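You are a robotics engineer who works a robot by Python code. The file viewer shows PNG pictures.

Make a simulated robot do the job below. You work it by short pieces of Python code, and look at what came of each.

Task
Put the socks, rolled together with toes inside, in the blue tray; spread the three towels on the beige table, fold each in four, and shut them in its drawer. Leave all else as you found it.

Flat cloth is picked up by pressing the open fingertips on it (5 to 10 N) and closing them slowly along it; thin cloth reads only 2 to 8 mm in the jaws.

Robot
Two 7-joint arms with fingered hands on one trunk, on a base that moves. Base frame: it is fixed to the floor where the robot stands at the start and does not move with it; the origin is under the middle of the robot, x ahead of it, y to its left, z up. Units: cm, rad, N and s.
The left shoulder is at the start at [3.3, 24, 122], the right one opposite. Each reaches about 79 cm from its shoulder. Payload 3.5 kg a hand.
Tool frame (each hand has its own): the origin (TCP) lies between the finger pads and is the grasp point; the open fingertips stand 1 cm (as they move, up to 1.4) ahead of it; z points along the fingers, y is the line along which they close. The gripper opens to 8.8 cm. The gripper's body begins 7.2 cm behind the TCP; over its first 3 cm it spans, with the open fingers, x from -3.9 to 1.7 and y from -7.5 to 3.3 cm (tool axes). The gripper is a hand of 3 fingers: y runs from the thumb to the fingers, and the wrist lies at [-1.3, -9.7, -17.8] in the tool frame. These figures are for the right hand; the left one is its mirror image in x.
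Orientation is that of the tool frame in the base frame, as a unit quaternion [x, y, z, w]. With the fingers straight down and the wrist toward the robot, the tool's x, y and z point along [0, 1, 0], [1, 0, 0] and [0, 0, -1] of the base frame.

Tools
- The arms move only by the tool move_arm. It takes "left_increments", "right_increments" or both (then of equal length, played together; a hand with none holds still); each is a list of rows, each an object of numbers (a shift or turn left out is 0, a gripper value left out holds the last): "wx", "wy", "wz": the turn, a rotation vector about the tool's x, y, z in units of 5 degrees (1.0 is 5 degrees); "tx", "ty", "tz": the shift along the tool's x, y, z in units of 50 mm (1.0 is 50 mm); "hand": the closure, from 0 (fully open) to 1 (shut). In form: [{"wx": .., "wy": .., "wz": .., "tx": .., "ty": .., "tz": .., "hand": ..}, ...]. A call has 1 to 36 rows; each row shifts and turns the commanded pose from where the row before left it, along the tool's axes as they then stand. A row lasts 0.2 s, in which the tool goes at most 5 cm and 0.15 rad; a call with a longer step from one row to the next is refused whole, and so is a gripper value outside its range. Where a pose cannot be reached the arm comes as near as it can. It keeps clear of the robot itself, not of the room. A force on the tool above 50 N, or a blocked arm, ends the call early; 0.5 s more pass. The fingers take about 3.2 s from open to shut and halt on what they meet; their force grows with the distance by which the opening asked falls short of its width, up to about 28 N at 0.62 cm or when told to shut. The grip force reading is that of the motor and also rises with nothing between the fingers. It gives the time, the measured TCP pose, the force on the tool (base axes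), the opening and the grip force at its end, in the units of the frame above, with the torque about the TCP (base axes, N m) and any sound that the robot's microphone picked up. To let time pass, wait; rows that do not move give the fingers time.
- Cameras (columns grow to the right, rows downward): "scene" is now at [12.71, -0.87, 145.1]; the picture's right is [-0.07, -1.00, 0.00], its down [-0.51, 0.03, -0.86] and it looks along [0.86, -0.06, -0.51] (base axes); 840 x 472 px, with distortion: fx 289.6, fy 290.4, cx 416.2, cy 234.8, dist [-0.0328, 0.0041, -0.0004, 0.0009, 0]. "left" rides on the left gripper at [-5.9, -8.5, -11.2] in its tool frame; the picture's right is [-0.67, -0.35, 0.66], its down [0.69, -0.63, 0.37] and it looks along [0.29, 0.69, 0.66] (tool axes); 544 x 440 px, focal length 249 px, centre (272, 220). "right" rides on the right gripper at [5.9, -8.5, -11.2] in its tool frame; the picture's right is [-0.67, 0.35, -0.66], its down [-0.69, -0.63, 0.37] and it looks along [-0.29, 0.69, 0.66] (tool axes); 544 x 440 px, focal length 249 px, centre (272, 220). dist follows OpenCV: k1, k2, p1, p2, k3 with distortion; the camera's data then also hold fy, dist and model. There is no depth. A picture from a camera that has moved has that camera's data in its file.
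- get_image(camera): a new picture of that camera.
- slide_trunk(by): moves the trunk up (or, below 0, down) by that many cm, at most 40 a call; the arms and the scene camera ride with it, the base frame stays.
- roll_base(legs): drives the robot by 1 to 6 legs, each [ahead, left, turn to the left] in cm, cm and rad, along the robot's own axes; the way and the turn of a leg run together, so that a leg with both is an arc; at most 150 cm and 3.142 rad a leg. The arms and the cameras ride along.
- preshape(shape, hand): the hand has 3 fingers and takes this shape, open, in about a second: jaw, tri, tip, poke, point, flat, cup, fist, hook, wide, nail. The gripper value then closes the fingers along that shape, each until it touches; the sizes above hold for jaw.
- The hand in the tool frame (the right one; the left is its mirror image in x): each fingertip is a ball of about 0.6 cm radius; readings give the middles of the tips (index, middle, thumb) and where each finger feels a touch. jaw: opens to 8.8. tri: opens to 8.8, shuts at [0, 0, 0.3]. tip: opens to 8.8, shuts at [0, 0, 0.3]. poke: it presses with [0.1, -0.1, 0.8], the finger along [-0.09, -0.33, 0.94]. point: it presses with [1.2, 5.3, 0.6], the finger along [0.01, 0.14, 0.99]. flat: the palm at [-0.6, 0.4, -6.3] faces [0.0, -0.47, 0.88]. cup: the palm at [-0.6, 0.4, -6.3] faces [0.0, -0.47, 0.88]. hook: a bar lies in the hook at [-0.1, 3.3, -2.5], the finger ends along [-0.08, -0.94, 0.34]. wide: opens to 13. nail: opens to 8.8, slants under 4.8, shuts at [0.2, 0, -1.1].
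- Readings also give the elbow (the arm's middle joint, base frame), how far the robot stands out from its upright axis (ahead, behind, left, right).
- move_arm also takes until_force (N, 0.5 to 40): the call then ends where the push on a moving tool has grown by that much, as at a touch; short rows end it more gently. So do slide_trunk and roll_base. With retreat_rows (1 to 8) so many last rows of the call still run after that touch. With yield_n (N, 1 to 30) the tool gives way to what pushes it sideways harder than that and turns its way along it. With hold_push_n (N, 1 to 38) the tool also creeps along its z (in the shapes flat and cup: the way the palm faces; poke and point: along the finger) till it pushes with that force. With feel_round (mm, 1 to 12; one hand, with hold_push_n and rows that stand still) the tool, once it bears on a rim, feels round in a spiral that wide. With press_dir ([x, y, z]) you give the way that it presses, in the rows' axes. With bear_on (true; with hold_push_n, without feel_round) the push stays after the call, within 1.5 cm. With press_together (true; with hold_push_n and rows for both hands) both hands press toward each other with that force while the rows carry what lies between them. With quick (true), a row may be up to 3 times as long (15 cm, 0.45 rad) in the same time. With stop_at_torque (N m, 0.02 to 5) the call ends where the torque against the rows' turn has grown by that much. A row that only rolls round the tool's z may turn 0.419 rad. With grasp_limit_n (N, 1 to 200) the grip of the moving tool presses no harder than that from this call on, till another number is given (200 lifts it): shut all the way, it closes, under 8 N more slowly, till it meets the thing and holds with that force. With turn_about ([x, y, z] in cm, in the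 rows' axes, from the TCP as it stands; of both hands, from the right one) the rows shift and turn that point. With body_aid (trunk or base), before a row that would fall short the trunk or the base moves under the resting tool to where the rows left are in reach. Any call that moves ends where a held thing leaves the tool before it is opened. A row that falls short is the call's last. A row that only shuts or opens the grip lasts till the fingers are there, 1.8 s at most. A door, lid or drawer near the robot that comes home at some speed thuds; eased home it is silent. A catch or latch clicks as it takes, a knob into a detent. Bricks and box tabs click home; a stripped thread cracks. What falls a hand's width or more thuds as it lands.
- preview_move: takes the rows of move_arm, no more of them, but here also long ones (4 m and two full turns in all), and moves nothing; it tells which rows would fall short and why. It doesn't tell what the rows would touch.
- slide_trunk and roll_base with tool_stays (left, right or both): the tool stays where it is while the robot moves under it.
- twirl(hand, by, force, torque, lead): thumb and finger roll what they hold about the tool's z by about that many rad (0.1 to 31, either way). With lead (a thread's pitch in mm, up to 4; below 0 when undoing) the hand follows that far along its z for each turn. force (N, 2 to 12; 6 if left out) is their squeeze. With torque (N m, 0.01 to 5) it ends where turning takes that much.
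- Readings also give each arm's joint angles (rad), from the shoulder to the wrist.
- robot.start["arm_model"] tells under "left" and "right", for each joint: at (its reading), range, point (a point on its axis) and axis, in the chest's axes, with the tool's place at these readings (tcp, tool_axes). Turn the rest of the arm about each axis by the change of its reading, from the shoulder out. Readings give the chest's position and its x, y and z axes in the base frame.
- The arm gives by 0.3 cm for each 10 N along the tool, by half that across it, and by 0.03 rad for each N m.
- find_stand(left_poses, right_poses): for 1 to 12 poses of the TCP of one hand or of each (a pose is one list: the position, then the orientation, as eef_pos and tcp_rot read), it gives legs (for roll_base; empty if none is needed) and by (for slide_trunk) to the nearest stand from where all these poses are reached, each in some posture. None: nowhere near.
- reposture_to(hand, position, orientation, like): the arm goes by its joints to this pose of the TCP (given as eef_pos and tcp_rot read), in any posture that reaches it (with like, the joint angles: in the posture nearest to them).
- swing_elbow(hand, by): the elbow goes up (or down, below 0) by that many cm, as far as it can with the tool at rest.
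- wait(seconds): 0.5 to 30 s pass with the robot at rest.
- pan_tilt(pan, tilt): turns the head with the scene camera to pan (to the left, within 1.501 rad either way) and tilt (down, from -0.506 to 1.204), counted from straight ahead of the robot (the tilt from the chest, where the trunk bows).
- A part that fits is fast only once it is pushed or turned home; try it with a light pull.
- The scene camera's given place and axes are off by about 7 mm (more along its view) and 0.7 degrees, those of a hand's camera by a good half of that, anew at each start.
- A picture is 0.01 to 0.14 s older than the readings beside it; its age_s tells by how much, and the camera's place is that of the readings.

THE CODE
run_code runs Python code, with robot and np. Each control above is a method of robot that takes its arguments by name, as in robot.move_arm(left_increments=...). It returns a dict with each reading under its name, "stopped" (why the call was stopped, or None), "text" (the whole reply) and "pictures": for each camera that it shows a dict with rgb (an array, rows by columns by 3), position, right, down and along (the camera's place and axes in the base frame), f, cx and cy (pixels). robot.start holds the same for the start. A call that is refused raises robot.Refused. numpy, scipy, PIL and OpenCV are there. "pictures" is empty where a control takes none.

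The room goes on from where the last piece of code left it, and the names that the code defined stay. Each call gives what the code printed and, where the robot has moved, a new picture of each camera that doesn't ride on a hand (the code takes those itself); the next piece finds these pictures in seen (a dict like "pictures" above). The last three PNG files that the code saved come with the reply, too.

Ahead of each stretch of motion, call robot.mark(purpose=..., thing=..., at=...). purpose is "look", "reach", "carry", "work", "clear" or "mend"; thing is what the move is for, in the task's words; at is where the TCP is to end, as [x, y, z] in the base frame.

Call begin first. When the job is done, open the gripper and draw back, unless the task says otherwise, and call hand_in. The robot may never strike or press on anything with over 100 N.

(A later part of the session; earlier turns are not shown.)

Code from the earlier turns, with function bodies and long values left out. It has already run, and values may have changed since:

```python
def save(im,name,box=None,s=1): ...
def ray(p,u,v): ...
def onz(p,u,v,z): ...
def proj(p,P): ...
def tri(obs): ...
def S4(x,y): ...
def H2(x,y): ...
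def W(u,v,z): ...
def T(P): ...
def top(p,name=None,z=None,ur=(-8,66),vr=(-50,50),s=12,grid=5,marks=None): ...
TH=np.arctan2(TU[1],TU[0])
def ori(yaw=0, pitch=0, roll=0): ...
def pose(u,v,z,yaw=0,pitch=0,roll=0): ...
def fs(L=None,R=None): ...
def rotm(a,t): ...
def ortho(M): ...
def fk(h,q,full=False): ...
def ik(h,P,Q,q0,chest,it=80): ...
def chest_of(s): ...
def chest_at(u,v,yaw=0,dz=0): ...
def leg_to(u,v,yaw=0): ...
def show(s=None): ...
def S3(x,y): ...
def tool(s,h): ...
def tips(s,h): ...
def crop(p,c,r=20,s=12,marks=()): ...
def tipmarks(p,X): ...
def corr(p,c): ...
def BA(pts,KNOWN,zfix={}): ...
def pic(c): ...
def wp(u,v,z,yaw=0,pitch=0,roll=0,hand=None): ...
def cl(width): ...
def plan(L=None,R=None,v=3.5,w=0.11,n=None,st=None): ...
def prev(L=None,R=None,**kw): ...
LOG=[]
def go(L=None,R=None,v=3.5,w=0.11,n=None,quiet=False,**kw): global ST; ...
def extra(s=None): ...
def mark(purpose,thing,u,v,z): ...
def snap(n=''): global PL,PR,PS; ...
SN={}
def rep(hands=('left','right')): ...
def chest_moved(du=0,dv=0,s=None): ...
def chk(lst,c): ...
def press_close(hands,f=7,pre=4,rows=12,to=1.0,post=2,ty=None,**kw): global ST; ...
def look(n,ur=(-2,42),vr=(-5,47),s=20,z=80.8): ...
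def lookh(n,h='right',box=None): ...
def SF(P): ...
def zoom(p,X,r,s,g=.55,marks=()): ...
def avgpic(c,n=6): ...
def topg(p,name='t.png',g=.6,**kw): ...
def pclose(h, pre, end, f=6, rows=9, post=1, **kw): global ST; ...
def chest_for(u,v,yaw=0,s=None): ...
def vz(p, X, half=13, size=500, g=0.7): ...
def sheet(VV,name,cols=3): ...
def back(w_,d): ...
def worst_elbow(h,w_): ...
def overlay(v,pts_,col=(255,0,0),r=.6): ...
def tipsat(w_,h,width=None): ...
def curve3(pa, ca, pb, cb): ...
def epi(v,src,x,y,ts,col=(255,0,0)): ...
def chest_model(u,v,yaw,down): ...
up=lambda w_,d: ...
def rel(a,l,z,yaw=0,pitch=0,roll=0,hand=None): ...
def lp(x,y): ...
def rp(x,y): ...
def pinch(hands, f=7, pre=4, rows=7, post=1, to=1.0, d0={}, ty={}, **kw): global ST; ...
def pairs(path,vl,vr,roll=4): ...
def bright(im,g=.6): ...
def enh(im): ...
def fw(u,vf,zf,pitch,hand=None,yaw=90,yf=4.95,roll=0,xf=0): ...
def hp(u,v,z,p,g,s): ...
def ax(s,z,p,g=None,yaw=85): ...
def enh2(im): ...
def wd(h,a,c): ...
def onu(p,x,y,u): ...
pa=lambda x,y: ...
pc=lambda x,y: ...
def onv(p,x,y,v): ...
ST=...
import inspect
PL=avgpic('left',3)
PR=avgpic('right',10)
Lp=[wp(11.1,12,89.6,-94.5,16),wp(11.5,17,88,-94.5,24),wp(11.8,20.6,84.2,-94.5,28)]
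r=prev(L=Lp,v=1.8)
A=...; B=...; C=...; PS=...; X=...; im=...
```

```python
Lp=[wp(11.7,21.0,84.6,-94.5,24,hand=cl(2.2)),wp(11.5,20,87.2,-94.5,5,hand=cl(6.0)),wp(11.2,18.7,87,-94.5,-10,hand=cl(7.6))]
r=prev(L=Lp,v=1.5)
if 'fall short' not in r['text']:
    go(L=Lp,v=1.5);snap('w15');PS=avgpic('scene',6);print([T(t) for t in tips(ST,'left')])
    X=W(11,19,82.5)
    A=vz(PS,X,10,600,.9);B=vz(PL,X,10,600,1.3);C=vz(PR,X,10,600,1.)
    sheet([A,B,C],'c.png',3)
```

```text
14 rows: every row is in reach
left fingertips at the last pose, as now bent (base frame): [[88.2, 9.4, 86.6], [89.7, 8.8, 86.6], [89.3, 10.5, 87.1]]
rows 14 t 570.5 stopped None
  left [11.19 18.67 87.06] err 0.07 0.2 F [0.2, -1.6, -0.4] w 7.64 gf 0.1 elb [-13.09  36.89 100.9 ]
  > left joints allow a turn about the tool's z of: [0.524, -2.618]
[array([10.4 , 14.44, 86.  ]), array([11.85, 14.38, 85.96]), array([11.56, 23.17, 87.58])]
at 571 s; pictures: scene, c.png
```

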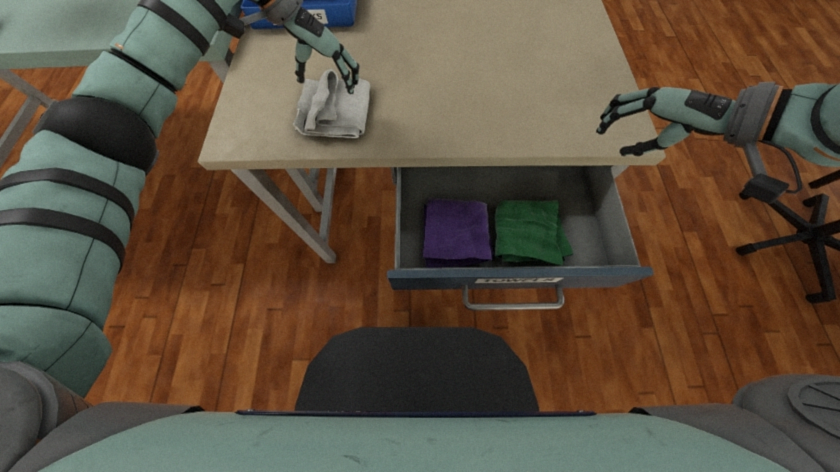

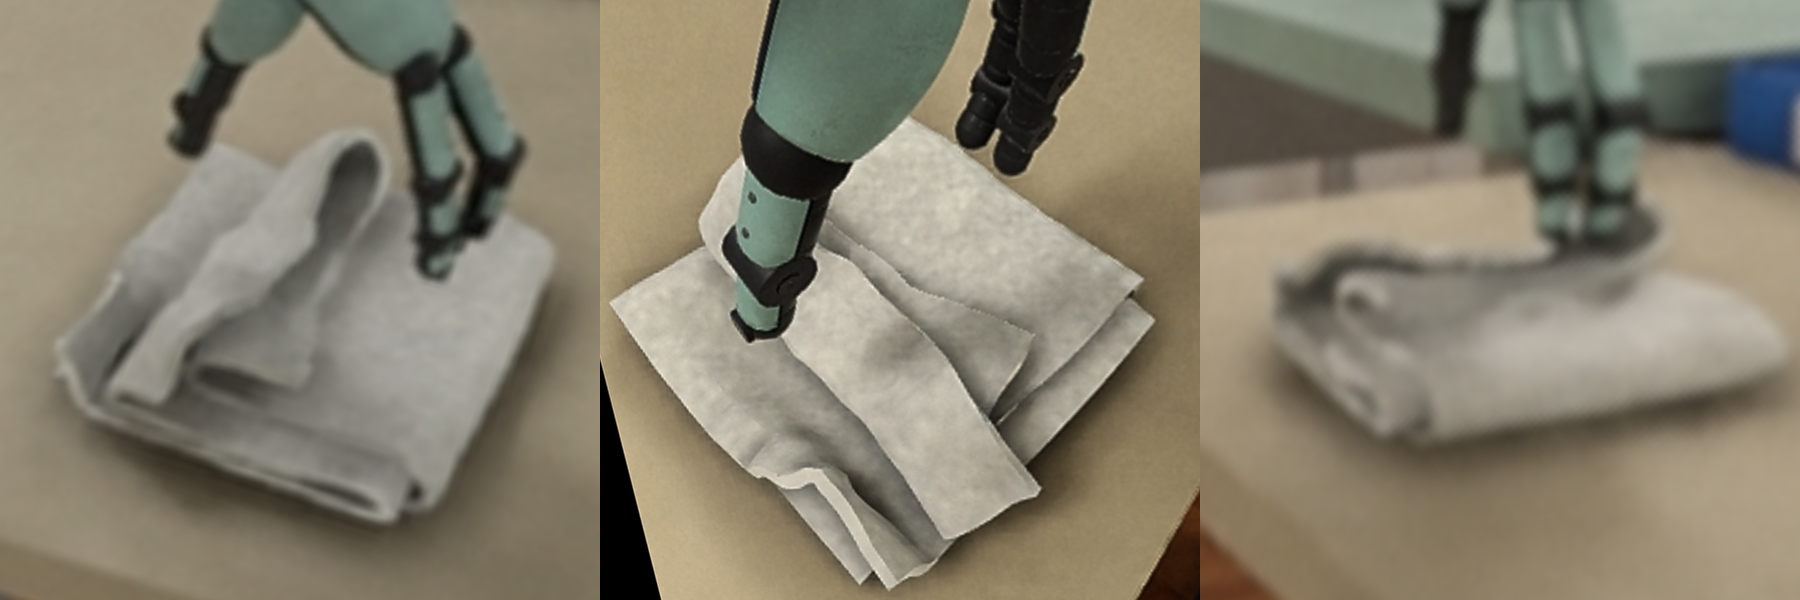

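```python
for nm,a,b in [('outer lip',(308,385),(433,335)),('inner lip',(160,402),(438,490)),('inner bend',(110,385),(345,538)),('spine outer near',(432,478),(542,278)),('spine inner near',(408,505),(553,320)),('far left',(212,145),(12,302)),('near left',(58,345),(290,585))]:
    Y,e=tri([(A,*a),(B,*b)]);print(nm,T(Y),e)
for nm,a,c in [('ring',(360,130),(455,210)),('spine far',(552,260),(585,345))]:
    Y,e=tri([(A,*a),(C,*c)]);print(nm,T(Y),e)
print(onv(C,350,275,15),onv(C,350,330,12.5),onv(C,300,262,18))
im=top(PL,None,83,(0,22),(8,30),32,2);im2=top(PS,None,83,(0,22),(8,30),32,2);save(np.hstack([im,im2]),'a.png')
```

```text
outer lip [ 6.9  17.29 82.79] [array([-2.8,  1.7]), array([-0.3, -3.2])]
inner lip [ 4.2  21.22 83.22] [array([-4.5,  1.4]), array([-0. , -5.5])]
inner bend [ 5.44 23.64 81.99] [array([-6.2,  1.3]), array([ 0.7, -7.7])]
spine outer near [ 5.23 12.62 81.95] [array([-2.5,  1.8]), array([-0.3, -2.7])]
spine inner near [ 4.23 13.24 81.37] [array([-8.6,  5.4]), array([-0.8, -8.8])]
far left [18.61 25.22 81.94] [array([ 1.9, -1.7]), array([0.6, 2.8])]
near left [ 5.83 25.57 82.8 ] [array([-5.4,  0.6]), array([ 1.1, -7.2])]
ring [17.48 19.2  84.81] [array([-1.4,  2.7]), array([ 2.1, -2.2])]
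spine far [17.08 11.76 81.76] [array([ 3.1, -5.8]), array([-5.1,  5.1])]
[10.47 15.   84.39] [ 8.93 12.5  83.52] [10.43 18.   84.11]
at 571 s; pictures: a.png
```

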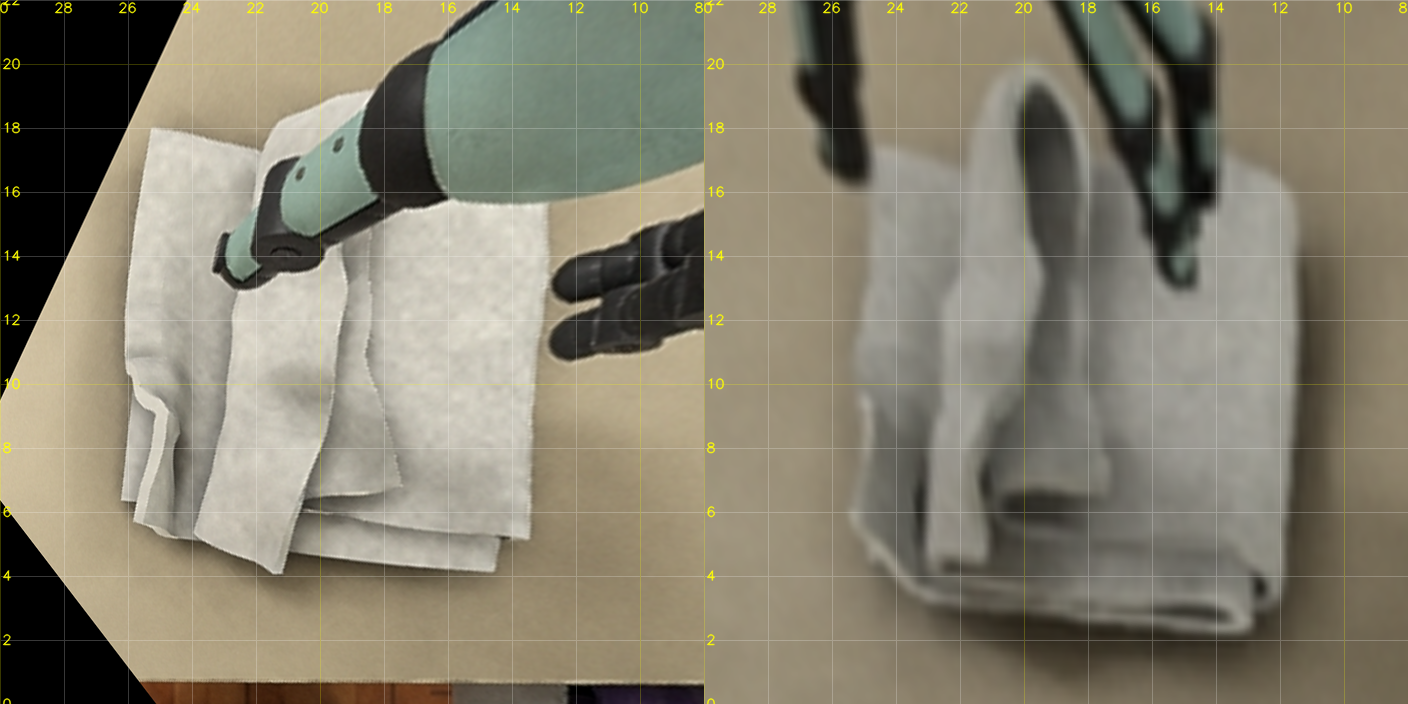

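```python
def fl(u,vf,zf,pitch=-13,hand=None): return fw(u,vf,zf,pitch,hand,yaw=-94.5,yf=4.45)
Lp=[fl(10.6,15.3,83.5),fl(10.75,17.3,82.9),fl(11.1,22,82.8),fl(11.6,28.3,82.7),fl(11.3,28.5,86.5,-11)]
r=prev(L=Lp,v=[1.5,1,1.2,1.2,2])
if 'fall short' not in r['text']:
    mark('work','white towel',11.6,32.5,83.8)
    go(L=Lp,v=[1.5,1,1.2,1.2,2]);snap('w16');PS=avgpic('scene',6);print([T(t) for t in tips(ST,'left')])
    X=W(11,20,82.5)
    A=vz(PS,X,10,600,.9);B=vz(PL,X,10,600,1.3);C=vz(PR,X,10,600,1.)
    sheet([A,B,C],'c.png',3)
    im=top(PL,None,82,(0,22),(8,32),32,2);im2=top(PS,None,82,(0,22),(8,32),32,2);save(np.hstack([im,im2]),'a.png')
```

```text
15 rows: every row is in reach
left fingertips at the last pose, as now bent (base frame): [[91.3, 19.5, 86.4], [92.7, 19.0, 86.4], [94.7, 27.6, 88.1]]
rows 15 t 573.9 stopped None
  left [11.64 32.88 87.58] err 0.08 0.1 F [-1.3, 1.0, -3.5] w 7.68 gf 0.0 elb [-15.18  41.92 102.4 ]
  > left joints allow a turn about the tool's z of: [0.349, -2.793]
[array([10.85, 28.73, 86.36]), array([12.31, 28.61, 86.42]), array([12.  , 37.38, 88.17])]
at 574 s; pictures: scene, c.png, a.png
```

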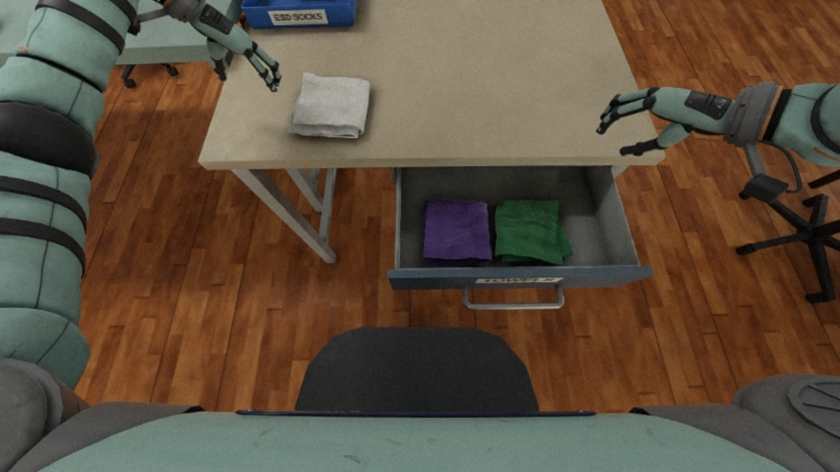

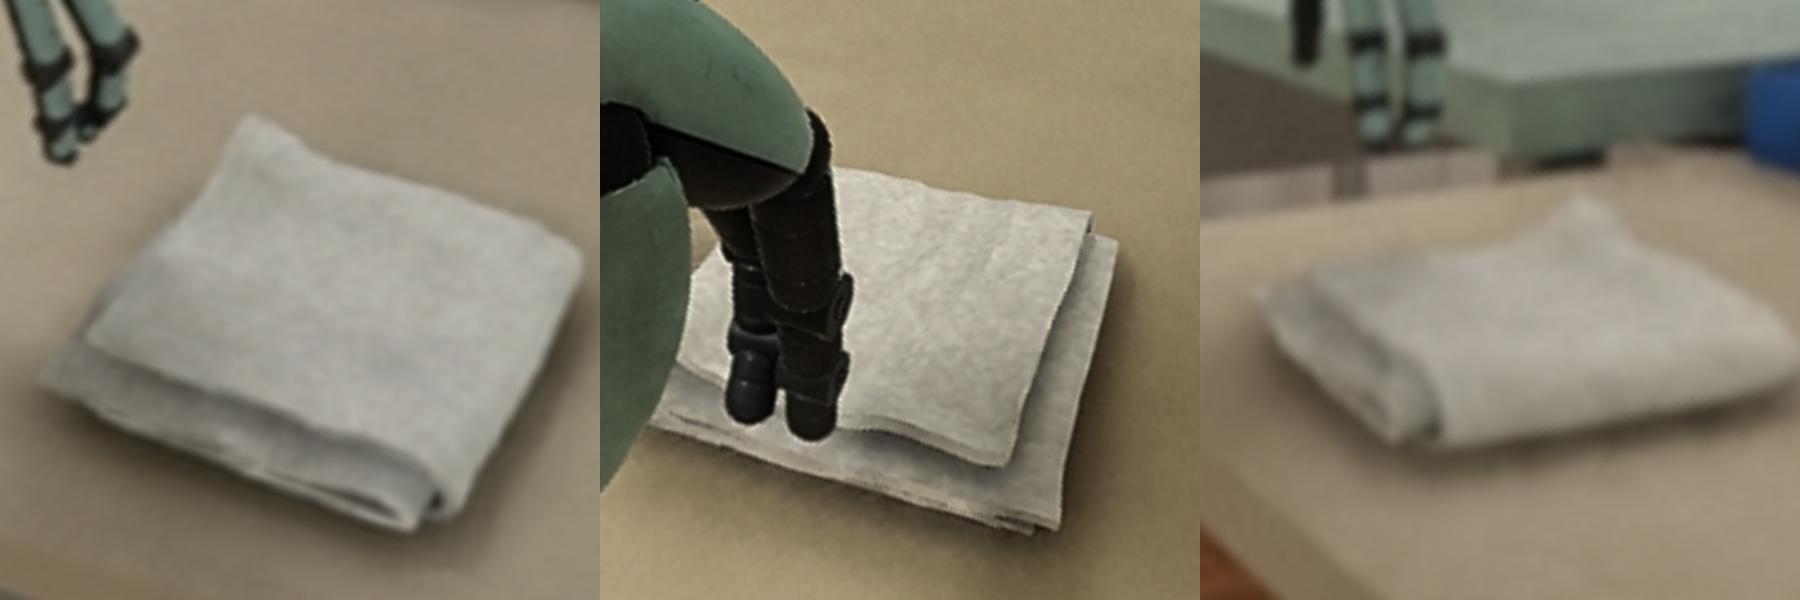

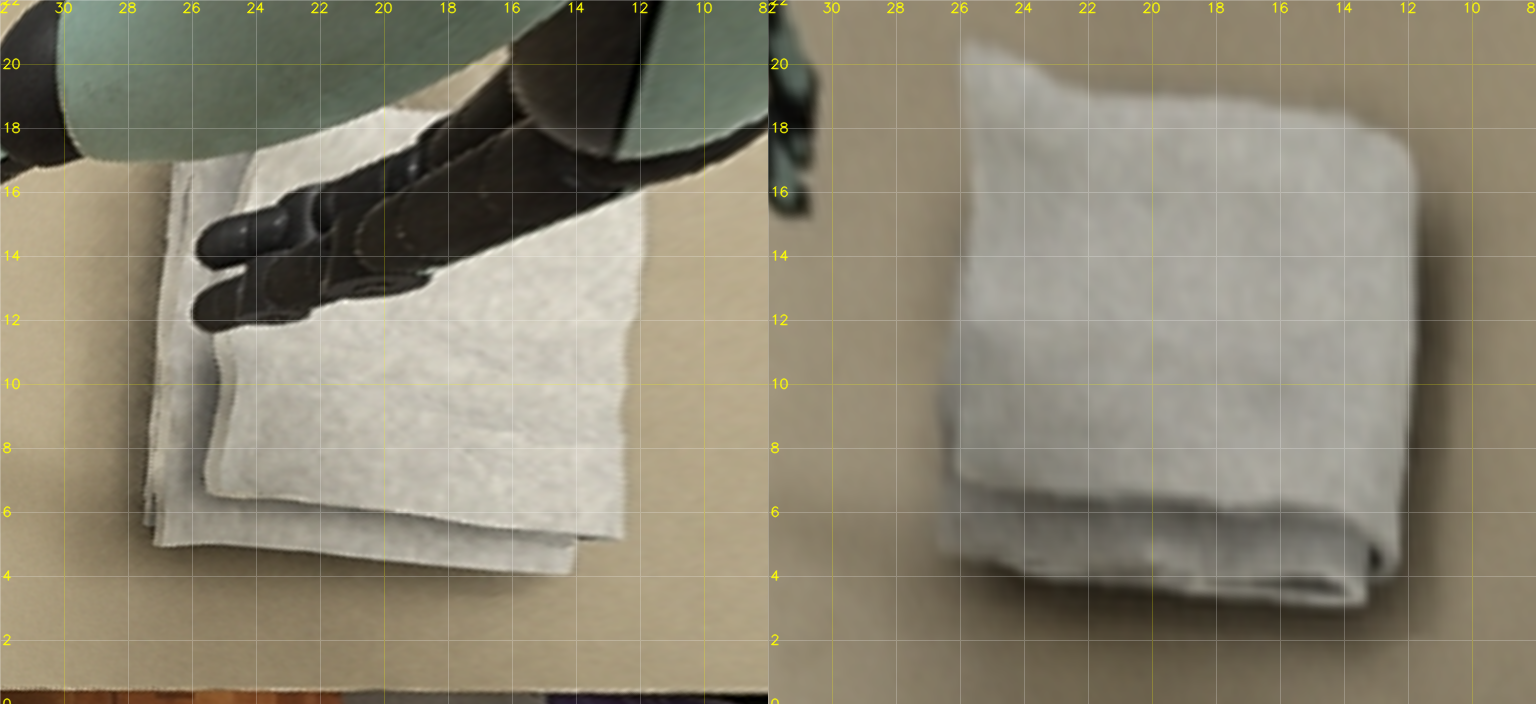

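```python
PR=avgpic('right',8);PL=avgpic('left',3)
save(bright(PR['rgb'],.7),'b.png',s=1.6)
X=W(-12,-22,69);VV=[]
for k in ['pt3','pt4','pt5']:
    VV.append(vz(SN[k][1],X,10,600,.7))
sheet(VV,'c.png',3)
print(T(PR['position']))
```

```text
[-18.36 -31.04  99.66]
at 574 s; pictures: b.png, c.png
```

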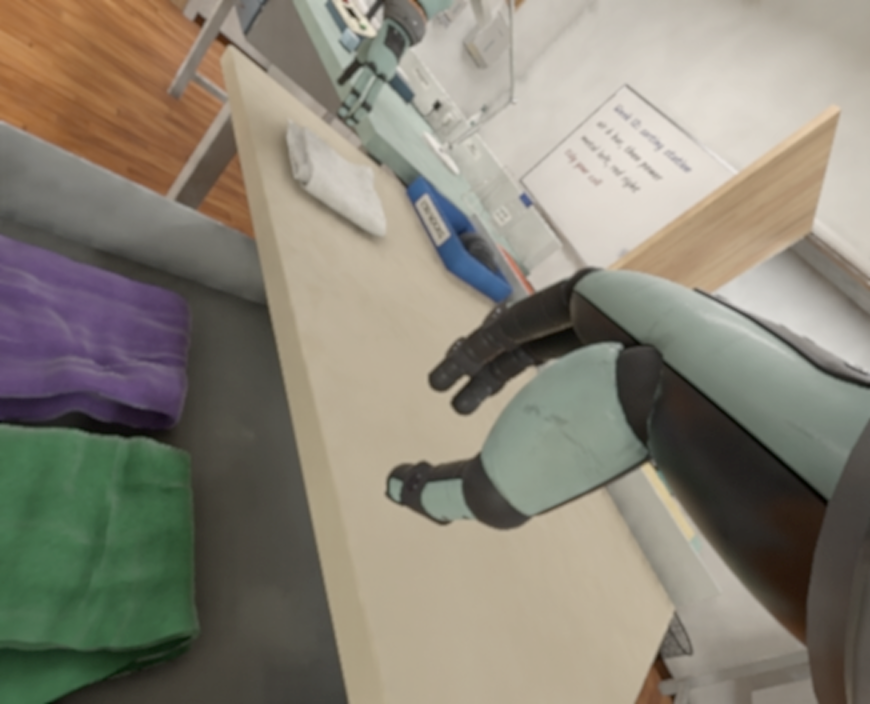

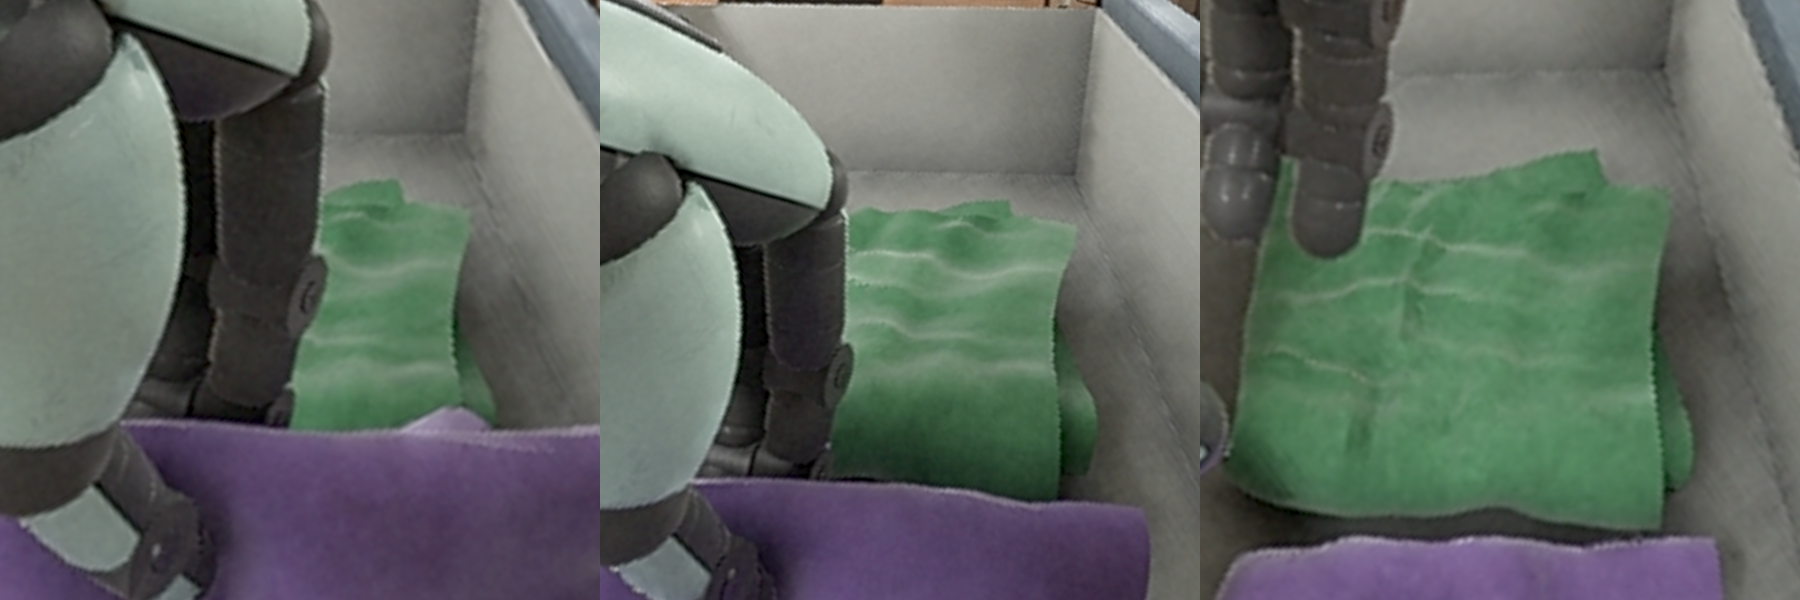

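```python
Lp=[wp(11.4,24,88,-94,-12,hand=cl(5.6)),wp(11.1,15,87.5,-93,-13,hand=cl(3.9)),wp(11.0,13.1,84.6,-92,-14,hand=cl(3.7))]
for Rp in ([wp(-8,-32,90.5,58,14),wp(-10.5,-39,88,70,8),wp(-12,-43,86,78,5)],):
    r=prev(L=Lp,R=Rp,v=2.6)
if 'fall short' not in r['text']:
    mark('reach','white towel',11,13.1,84.6)
    go(L=Lp,R=Rp,v=2.6);snap('w17');PS=avgpic('scene',4);PR=avgpic('right',8);print([T(t) for t in tips(ST,'left')])
    X=W(11,15,82.5)
    A=vz(PS,X,10,600,.9);B=vz(PL,X,10,600,1.3);C=vz(PR,W(-11,-25,68.5),10,600,.6)
    sheet([A,B,C],'c.png',3)
```

```text
9 rows: right hand would fall short: row 7, 8 (row 7: joint 3, 5 at its end (1 is at the shoulder); short by 1.9 cm and 0.052 rad; another posture of the arm reaches the last pose; with body_aid the robot looks for a place from which the rows are in reach)
left fingertips at the last pose, as now bent (base frame): [[85.7, 0.6, 83.1], [87.1, 0.1, 83.2], [88.7, 8.7, 85.4]]
right fingertips at the last pose, as now bent (base frame): [[51.2, -41.4, 85.9], [52.5, -42.1, 85.9], [49.5, -45.7, 85.5]]
at 574 s; pictures: scene
```

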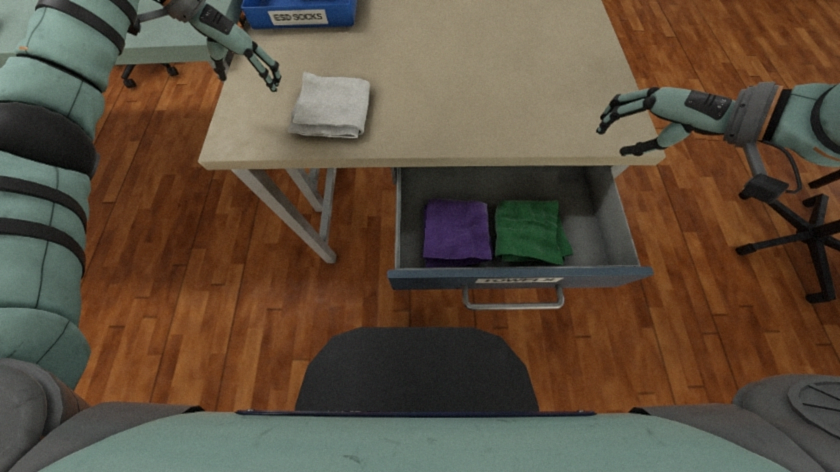

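```python
print([ (k,ST[k]) for k in ST if 'joint' in k and 'right' in k]);print([j['range'] for j in robot.start['arm_model']['right']['joints']] if 'joints' in robot.start['arm_model']['right'] else robot.start['arm_model']['right'].keys())
C_={'a':[wp(-7,-31,89,54,10),wp(-9,-38,86,60,0),wp(-11,-43,85,65,-5)],
'b':[wp(-7,-31,89,45,14),wp(-9,-38,86,42,8),wp(-11,-43,85,40,5)],
'c':[wp(-7,-31,90,40,25,5),wp(-9,-38,88,25,35,10),wp(-12,-43,86,15,40,15)],
'd':[wp(-7,-31,89,56,8),wp(-9,-38,86,70,-6),wp(-11,-42,85,82,-10)]}
for k,Rp in C_.items():
    print(k);r=prev(R=Rp,v=2.6)
    r=prev(R=Rp+[wp(-14,-36,86,30,35,12),wp(-20,-28,84,8,55,22),wp(-26.3,-24,79.5,0,60,22),wp(-27.5,-20,70,0,62,22)],v=2.6)
```

```text
[('right_joint angles', [0.764, 1.976, -0.817, 2.194, 2.882, -0.377, -1.114])]
dict_keys(['at', 'range', 'point', 'axis', 'slides', 'tcp', 'tool_axes'])
a
8 rows: every row is in reach
right fingertips at the last pose, as now bent (base frame): [[52.6, -41.9, 84.5], [53.8, -42.8, 84.5], [50.0, -45.7, 84.9]]
29 rows: right hand would fall short: row 15, 16, 17, 18, 19, 20, 21, 22, 23, 24, 25, 26, 27, 28, 29 (row 15: joint 3, 5 at its end (1 is at the shoulder); short by 0.4 cm and 0.052 rad; another posture of the arm reaches the last pose; with body_aid the robot looks for a place from which the rows are in reach)
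right fingertips at the last pose, as now bent (base frame): [[42.9, -17.2, 72.0], [43.0, -18.6, 71.7], [40.8, -17.1, 67.8]]
b
8 rows: every row is in reach
right fingertips at the last pose, as now bent (base frame): [[53.4, -42.5, 84.9], [54.1, -43.9, 84.9], [49.5, -44.9, 84.5]]
25 rows: right hand would fall short: row 12, 13, 14, 15, 16, 17, 18, 19, 20, 21, 22, 23, 24, 25 (row 12: joint 3, 5 at its end (1 is at the shoulder); short by 0.5 cm and 0.035 rad; another posture of the arm reaches the last pose; with body_aid the robot looks for a place from which the rows are in reach)
right fingertips at the last pose, as now bent (base frame): [[42.9, -17.1, 72.0], [43.0, -18.6, 71.7], [40.8, -17.1, 67.8]]
c
8 rows: right hand would fall short: row 4, 5, 6 (row 4: joint 3, 5 at its end (1 is at the shoulder); short by 2.9 cm and 0.122 rad; another posture of the arm reaches the last pose; with body_aid the robot looks for a place from which the rows are in reach)
right fingertips at the last pose, as now bent (base frame): [[52.4, -43.1, 87.3], [52.7, -44.5, 87.0], [49.0, -43.6, 84.3]]
23 rows: right hand would fall short: row 4, 5, 6, 7, 13, 14, 15, 16, 17, 18, 19, 20, 21, 22, 23 (row 4: joint 3, 5 at its end (1 is at the shoulder); short by 2.4 cm and 0.087 rad; another posture of the arm reaches the last pose; with body_aid the robot looks for a place from which the rows are in reach)
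right fingertips at the last pose, as now bent (base frame): [[42.9, -17.2, 71.9], [43.0, -18.6, 71.7], [40.9, -17.1, 67.8]]
d
8 rows: every row is in reach
right fingertips at the last pose, as now bent (base frame): [[52.2, -40.7, 84.3], [53.6, -41.3, 84.3], [50.9, -45.1, 85.1]]
31 rows: right hand would fall short: row 17, 18, 19, 20, 21, 22, 23, 24, 25, 26, 27, 28, 29, 30, 31 (row 17: joint 3, 5 at its end (1 is at the shoulder); short by 0.8 cm and 0.14 rad; another posture of the arm reaches the last pose; with body_aid the robot looks for a place from which the rows are in reach)
right fingertips at the last pose, as now bent (base frame): [[42.9, -17.1, 72.0], [43.0, -18.6, 71.7], [40.9, -17.1, 67.8]]
at 574 s; pictures: scene
```

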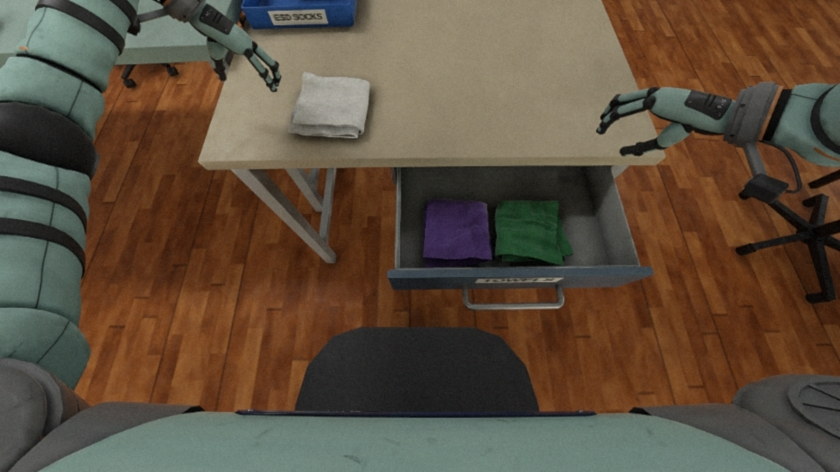

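```python
print(robot.start['arm_model']['right']['range'])
for s in LOG:
    if 399<s['time_s']<427 or 485<s['time_s']<498 or 555<s['time_s']<560:
        h='right';p,Q=tool(s,h);y=Q[:,1]
        print(s['time_s'],T(p).round(1).tolist(),round(np.degrees(np.arctan2(y[1],y[0])-TH)),round(np.degrees(np.arcsin(y[2]))),s['right_joint angles'],T(s['right_elbow']).round())
a=[wp(-7,-31,89,54,10),wp(-8,-37,86,60,0),wp(-8,-42,85,65,-5)]
E=[wp(-26.3,-24,79.5,0,60,22),wp(-27.5,-20,70,0,62,22)]
for k,mid in {'1':[wp(-6,-37,87,30,5,10),wp(-8,-30,88,0,30,22),wp(-16,-25,86,0,55,22)],
 '2':[wp(-2,-36,89,40,12,10),wp(0,-30,90,15,32,20),wp(-10,-25,88,0,55,22)],
 '3':[wp(-8,-38,86,30,0,0),wp(-10,-32,86,-5,15,10),wp(-15,-26,86,-10,45,22)]}.items():
    print(k);r=prev(R=a+mid+E,v=2.6)
```

```text
[[-1.15192, 2.96706], [-0.40143, 2.56563], [-2.56563, 2.56563], [0.03491, 2.51327], [-2.86234, 2.86234], [-2.86234, 2.86234], [-3.00197, 3.00197]]
399.8 [10.0, -45.2, 88.1] 82 0 [0.456, 0.997, -0.508, 1.939, 1.89, -1.405, -0.38] [-13. -72. 105.]
402.2 [-11.8, -18.3, 88.1] 81 0 [0.456, 0.998, -0.506, 1.939, 1.894, -1.405, -0.38] [-36. -45. 105.]
406.1 [-10.9, -23.9, 87.2] 0 62 [-0.293, 0.042, 0.234, 1.848, 2.309, -0.771, -1.553] [-57. -23.  91.]
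408.4 [-10.8, -23.8, 75.2] 0 62 [-0.25, -0.106, 0.372, 1.988, 2.232, -0.939, -1.403] [-55. -19.  79.]
410.0 [-2.3, -19.5, 69.6] -1 62 [-0.007, -0.035, 0.225, 1.628, 2.377, -0.775, -1.77] [-48. -21.  77.]
411.9 [-2.1, -19.4, 69.6] -1 62 [-0.005, -0.035, 0.223, 1.63, 2.374, -0.768, -1.766] [-48. -21.  77.]
415.9 [-25.3, -19.4, 69.4] -1 62 [-0.661, -0.119, 0.169, 1.878, 2.728, -1.216, -1.845] [-65. -16.  85.]
425.6 [9.9, -28.5, 88.3] 78 -12 [1.377, 1.089, -0.908, 1.154, 2.339, -1.738, -0.515] [-19. -41. 106.]
426.4 [9.9, -28.5, 88.3] 78 -12 [1.377, 1.089, -0.908, 1.152, 2.34, -1.738, -0.515] [-19. -41. 106.]
488.1 [-10.3, -31.5, 82.8] 90 -13 [0.792, 1.646, -0.744, 2.002, 2.318, -1.326, -0.731] [-34. -50. 109.]
492.8 [-10.2, -15.7, 69.2] 90 -14 [0.845, 1.058, -0.988, 1.974, 1.641, -1.271, -0.257] [-26. -43.  95.]
496.7 [-5.9, -20.0, 91.0] 55 10 [0.744, 1.628, -0.522, 2.213, 1.995, -0.796, -0.028] [-34. -50. 109.]
556.0 [6.4, 0.0, 90.0] 12 5 [1.555, 0.756, -1.14, 1.84, 1.309, -1.644, 1.709] [-13. -31. 105.]
559.1 [-6.1, -26.0, 92.1] 50 20 [0.764, 1.979, -0.817, 2.196, 2.883, -0.375, -1.114] [-39. -49. 118.]
559.9 [-6.1, -26.0, 92.0] 50 20 [0.764, 1.977, -0.817, 2.196, 2.883, -0.375, -1.114] [-39. -49. 118.]
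1
33 rows: every row is in reach
right fingertips at the last pose, as now bent (base frame): [[42.9, -17.1, 72.0], [43.0, -18.6, 71.7], [40.9, -17.1, 67.8]]
2
34 rows: every row is in reach
right fingertips at the last pose, as now bent (base frame): [[42.9, -17.1, 72.0], [43.0, -18.6, 71.7], [40.8, -17.0, 67.8]]
3
34 rows: right hand would fall short: row 20, 21, 22, 23, 24, 25, 26, 27, 28, 29, 30, 31, 32 (row 20: joint 4 at its end (1 is at the shoulder); short by 1.0 cm and 0.07 rad; another posture of the arm reaches the last pose; with body_aid the robot looks for a place from which the rows are in reach)
right fingertips at the last pose, as now bent (base frame): [[42.9, -17.1, 72.0], [43.0, -18.6, 71.7], [40.9, -17.1, 67.8]]
at 574 s; pictures: scene
```

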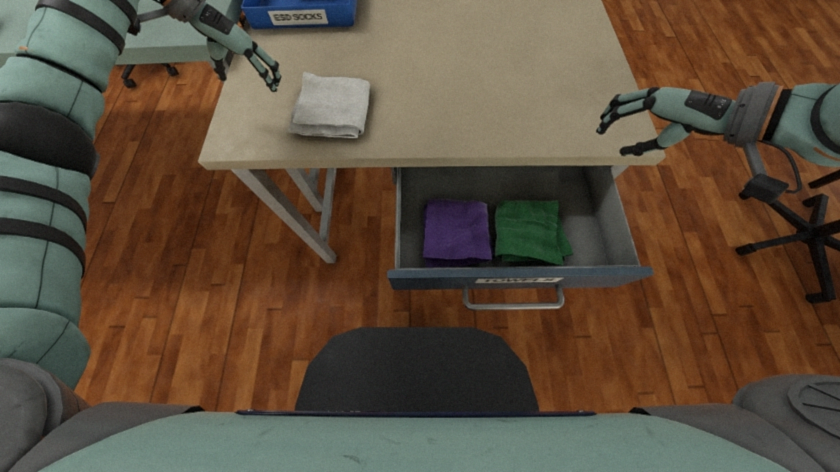

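```python
Rp=[wp(-7,-31,89,54,10),wp(-8,-38,86,60,0),wp(-8,-44,85,65,-5)]
r=prev(L=Lp,R=Rp,v=2.6)
r2=prev(R=Rp+[wp(-6,-38,87,30,5,10),wp(-8,-30,88,0,30,22),wp(-16,-25,86,0,55,22)]+E,v=2.6)
if 'fall short' not in r['text']+r2['text']:
    mark('reach','white towel',11,13.1,84.6)
    go(L=Lp,R=Rp,v=2.6);snap('w17');PS=avgpic('scene',4);PR=avgpic('right',8);print([T(t) for t in tips(ST,'left')])
    X=W(11,15,82.5)
    A=vz(PS,X,10,600,.9);B=vz(PL,X,10,600,1.3);C=vz(PR,W(-11,-25,68.5),10,600,.6)
    sheet([A,B,C],'c.png',3)
```

```text
10 rows: every row is in reach
left fingertips at the last pose, as now bent (base frame): [[85.7, 0.6, 83.1], [87.1, 0.1, 83.2], [88.7, 8.7, 85.4]]
right fingertips at the last pose, as now bent (base frame): [[55.2, -43.6, 84.5], [56.4, -44.6, 84.5], [52.7, -47.5, 84.9]]
34 rows: every row is in reach
right fingertips at the last pose, as now bent (base frame): [[42.9, -17.2, 71.9], [43.0, -18.7, 71.7], [40.9, -17.1, 67.8]]
rows 10 t 576.9 stopped None
  left [10.97 13.02 84.54] err 0.11 0.3 F [0.0, -1.7, 0.2] w 3.57 gf 0.1 elb [-12.17  33.1  100.1 ]
  right [ -7.93 -44.01  84.99] err 0.07 0.3 F [0.8, 0.8, -0.1] w 3.15 gf 0.1 elb [-37.45 -49.9  114.  ]
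  > left joints allow a turn about the tool's z of: [0.524, -2.443]
  > right joints allow a turn about the tool's z of: [0.698, -0.873]
[array([10.43, 10.79, 83.69]), array([11.76, 10.66, 83.52]), array([11.05, 15.67, 84.83])]
at 577 s; pictures: scene, c.png
```

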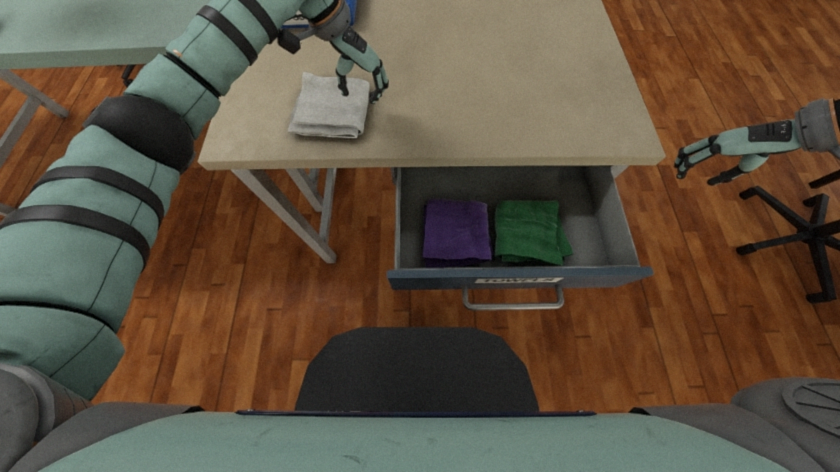

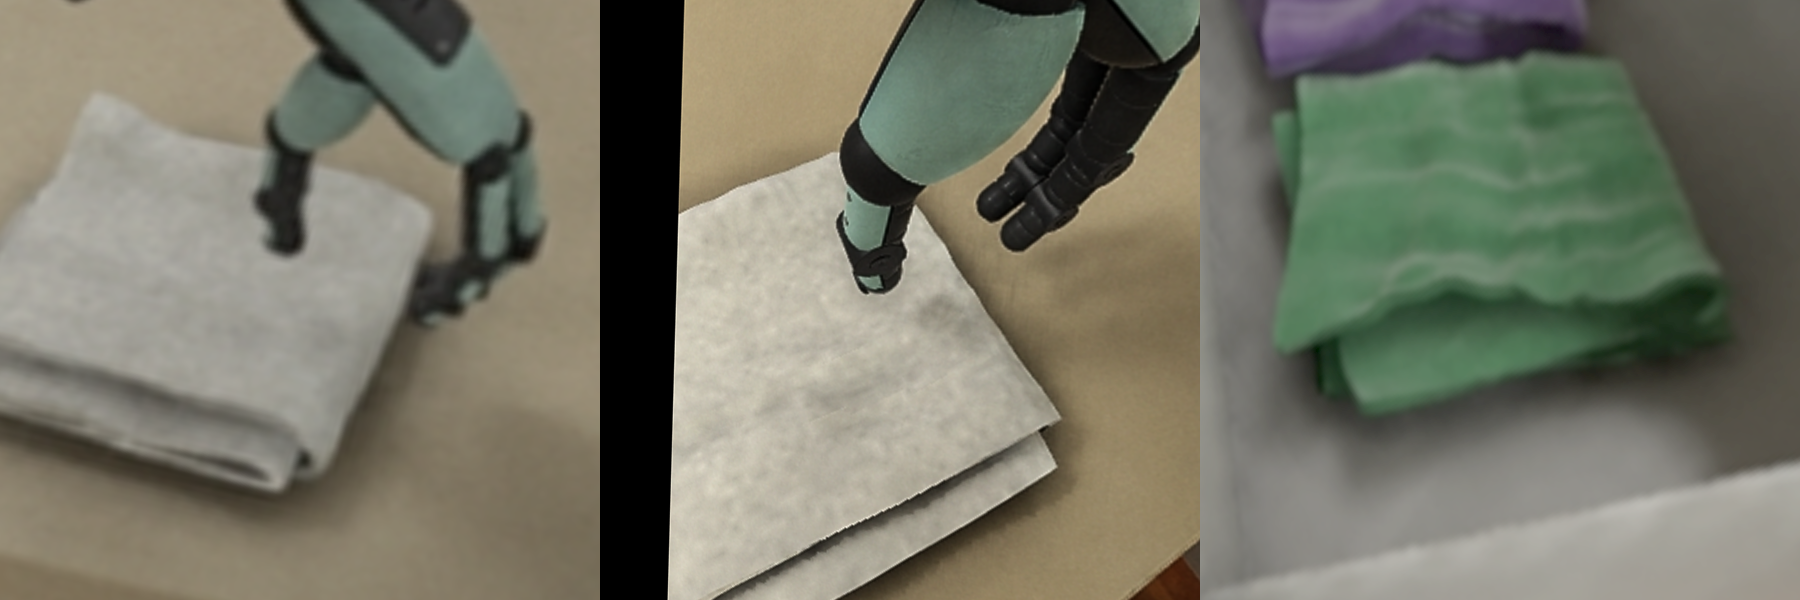

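```python
mark('reach','white towel',11,14.4,81.6)
go(L=[wp(11.0,13.05,82.0,-92,-14)],n=[4])
pclose('left',3,wp(11.05,14.4,81.8,-92,-14,hand=1.0),f=5,rows=9,post=1,grasp_limit_n=16)
snap('w18');print([T(t) for t in tips(ST,'left')])
X=W(11,16,82)
A=vz(PS,X,10,600,.9);B=vz(PL,X,10,600,1.3);C=vz(PR,X,12,600,1.)
sheet([A,B,C],'c.png',3)
Lb=[wp(10.8,15.6,85.5,-92,-13),wp(8,13,93,-92,-10),wp(1,3,96.5,-93,-6),wp(-7,-8,95,-94,-3),wp(-10,-13,90,-95,-2),wp(-10,-14,86,-95,-2)]
Lc=[wp(-10,-15.3,83.0,-95,-2),wp(-10,-19,81.3,-95,-2),wp(-10,-23.3,78.3,-95,-2),wp(-10,-25.8,75,-95,-3),wp(-10,-26.6,72.2,-95,-5)]
r=prev(L=Lb+Lc,v=2.4);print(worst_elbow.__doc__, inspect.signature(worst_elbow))
```

```text
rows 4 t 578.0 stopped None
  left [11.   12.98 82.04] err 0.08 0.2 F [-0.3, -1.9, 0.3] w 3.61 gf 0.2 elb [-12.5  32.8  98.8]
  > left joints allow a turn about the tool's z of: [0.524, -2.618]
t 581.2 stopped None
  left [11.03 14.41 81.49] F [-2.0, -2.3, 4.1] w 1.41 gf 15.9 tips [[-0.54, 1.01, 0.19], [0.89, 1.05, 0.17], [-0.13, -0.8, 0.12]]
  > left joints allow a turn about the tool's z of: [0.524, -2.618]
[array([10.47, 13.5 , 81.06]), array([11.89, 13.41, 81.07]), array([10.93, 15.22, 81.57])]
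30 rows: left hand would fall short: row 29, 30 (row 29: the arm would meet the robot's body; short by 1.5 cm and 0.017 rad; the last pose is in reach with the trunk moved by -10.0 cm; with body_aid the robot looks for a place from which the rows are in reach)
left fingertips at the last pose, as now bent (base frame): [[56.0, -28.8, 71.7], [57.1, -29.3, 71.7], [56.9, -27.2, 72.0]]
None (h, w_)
at 581 s; pictures: scene, c.png
```

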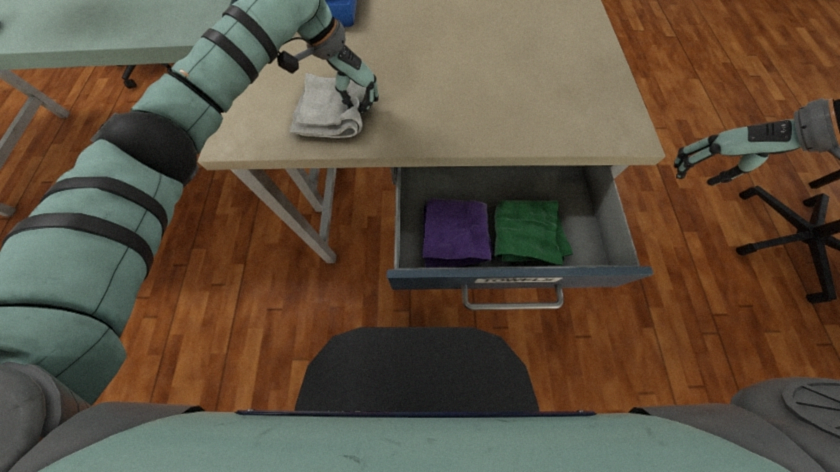

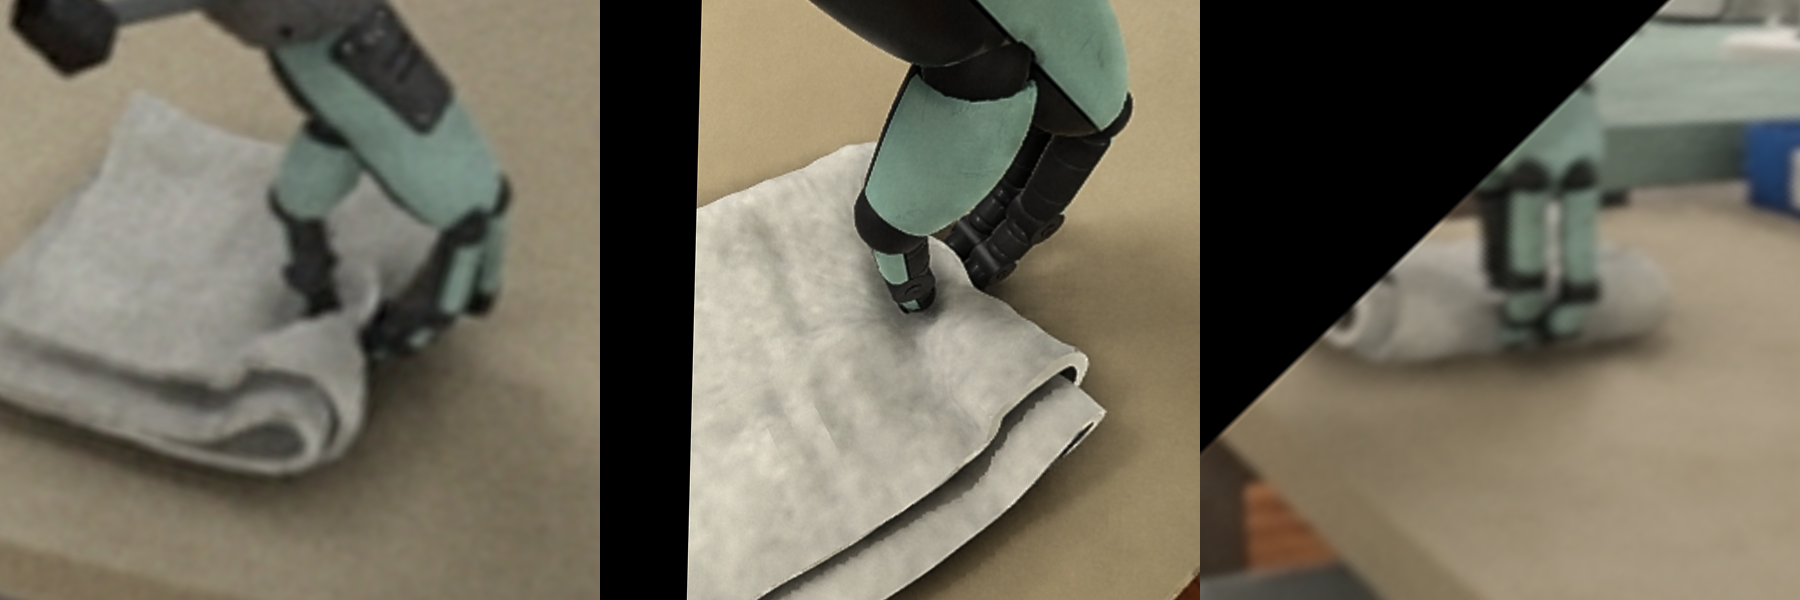

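```python
for yw,pt,ue in [(-85,-2,-9.5),(-90,6,-9.5),(-85,6,-9.5)]:
    Lb=[wp(10.8,15.6,85.5,-92,-13),wp(8,13,93,-92,-10),wp(1,3,96.5,-91,-6),wp(-7,-8,95,-90,-3),wp(ue,-12.3,90,yw,-2),wp(ue,-13.2,86,yw,-2)]
    Lc=[wp(ue,-14.5,83.0,yw,0),wp(ue,-18.2,81.3,yw,pt),wp(ue,-22.5,78.3,yw,pt),wp(ue,-25,75,yw,pt),wp(ue,-25.8,72.2,yw,pt),wp(ue,-26.8,72.2,yw,pt)]
    print(yw,pt);r=prev(L=Lb+Lc,v=2.4)
```

```text
-85 -2
30 rows: left hand would fall short: row 30 (row 30: the arm would meet the robot's body; short by 0.3 cm and 0.0 rad; the last pose is in reach with the trunk moved by -5.0 cm; with body_aid the robot looks for a place from which the rows are in reach)
left fingertips at the last pose, as now bent (base frame): [[56.5, -29.2, 71.8], [57.7, -29.5, 71.7], [57.1, -27.5, 71.9]]
-90 6
30 rows: every row is in reach
left fingertips at the last pose, as now bent (base frame): [[56.4, -29.1, 71.9], [57.7, -29.6, 71.9], [57.2, -27.5, 71.8]]
-85 6
30 rows: every row is in reach
left fingertips at the last pose, as now bent (base frame): [[56.5, -29.2, 71.9], [57.7, -29.6, 71.9], [57.1, -27.5, 71.8]]
at 581 s; pictures: scene
```

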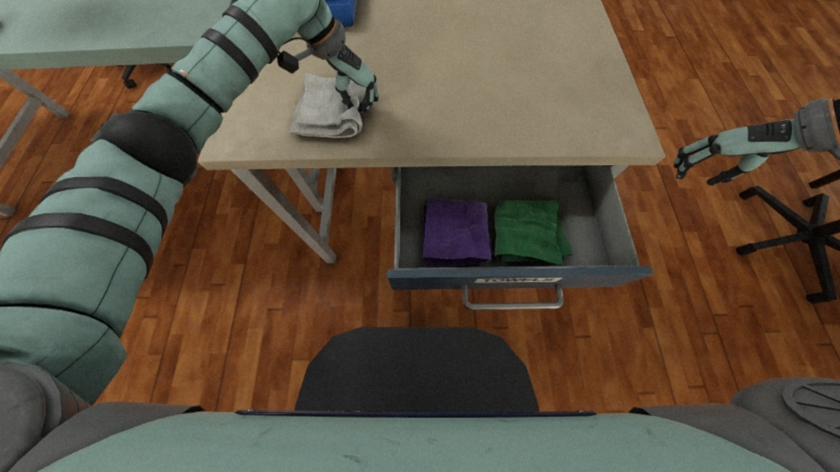

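```python
yw,pt,ue=-90,6,-9.7
print(worst_elbow('left',wp(ue,-26,72.2,yw,pt)))
Lb=[wp(10.8,15.6,85.5,-92,-13),wp(8,13,93,-92,-9),wp(1,3,96.5,-91,-4),wp(-7,-8,95,-90,0),wp(ue,-12.3,90,yw,2),wp(ue,-13.0,85.5,yw,2)]
mark('carry','white towel',ue,-25.5,72.2)
go(L=Lb,v=2.3);snap('w19');PS=avgpic('scene',4);PR=avgpic('right',4)
X=W(-10,-13,79)
A=vz(PS,X,12,600,.7);B=vz(PL,X,14,600,1.);C=vz(PR,X,12,600,.8)
sheet([A,B,C],'c.png',3)
```

```text
('wrist', array([ -8.4 , -14.49,  88.89]), 'd', np.float64(56.6), 'low elbow', array([-27.4 ,   8.72,  88.36]))
rows 23 t 586.5 stopped None
  left [ -9.88 -12.77  85.27] err 0.37 0.4 F [-0.9, -1.5, -1.4] w 0.84 gf 15.8 elb [-13.36  24.9   94.8 ]
  > left joints allow a turn about the tool's z of: [1.571, -1.745]
at 588 s; pictures: scene, c.png
```

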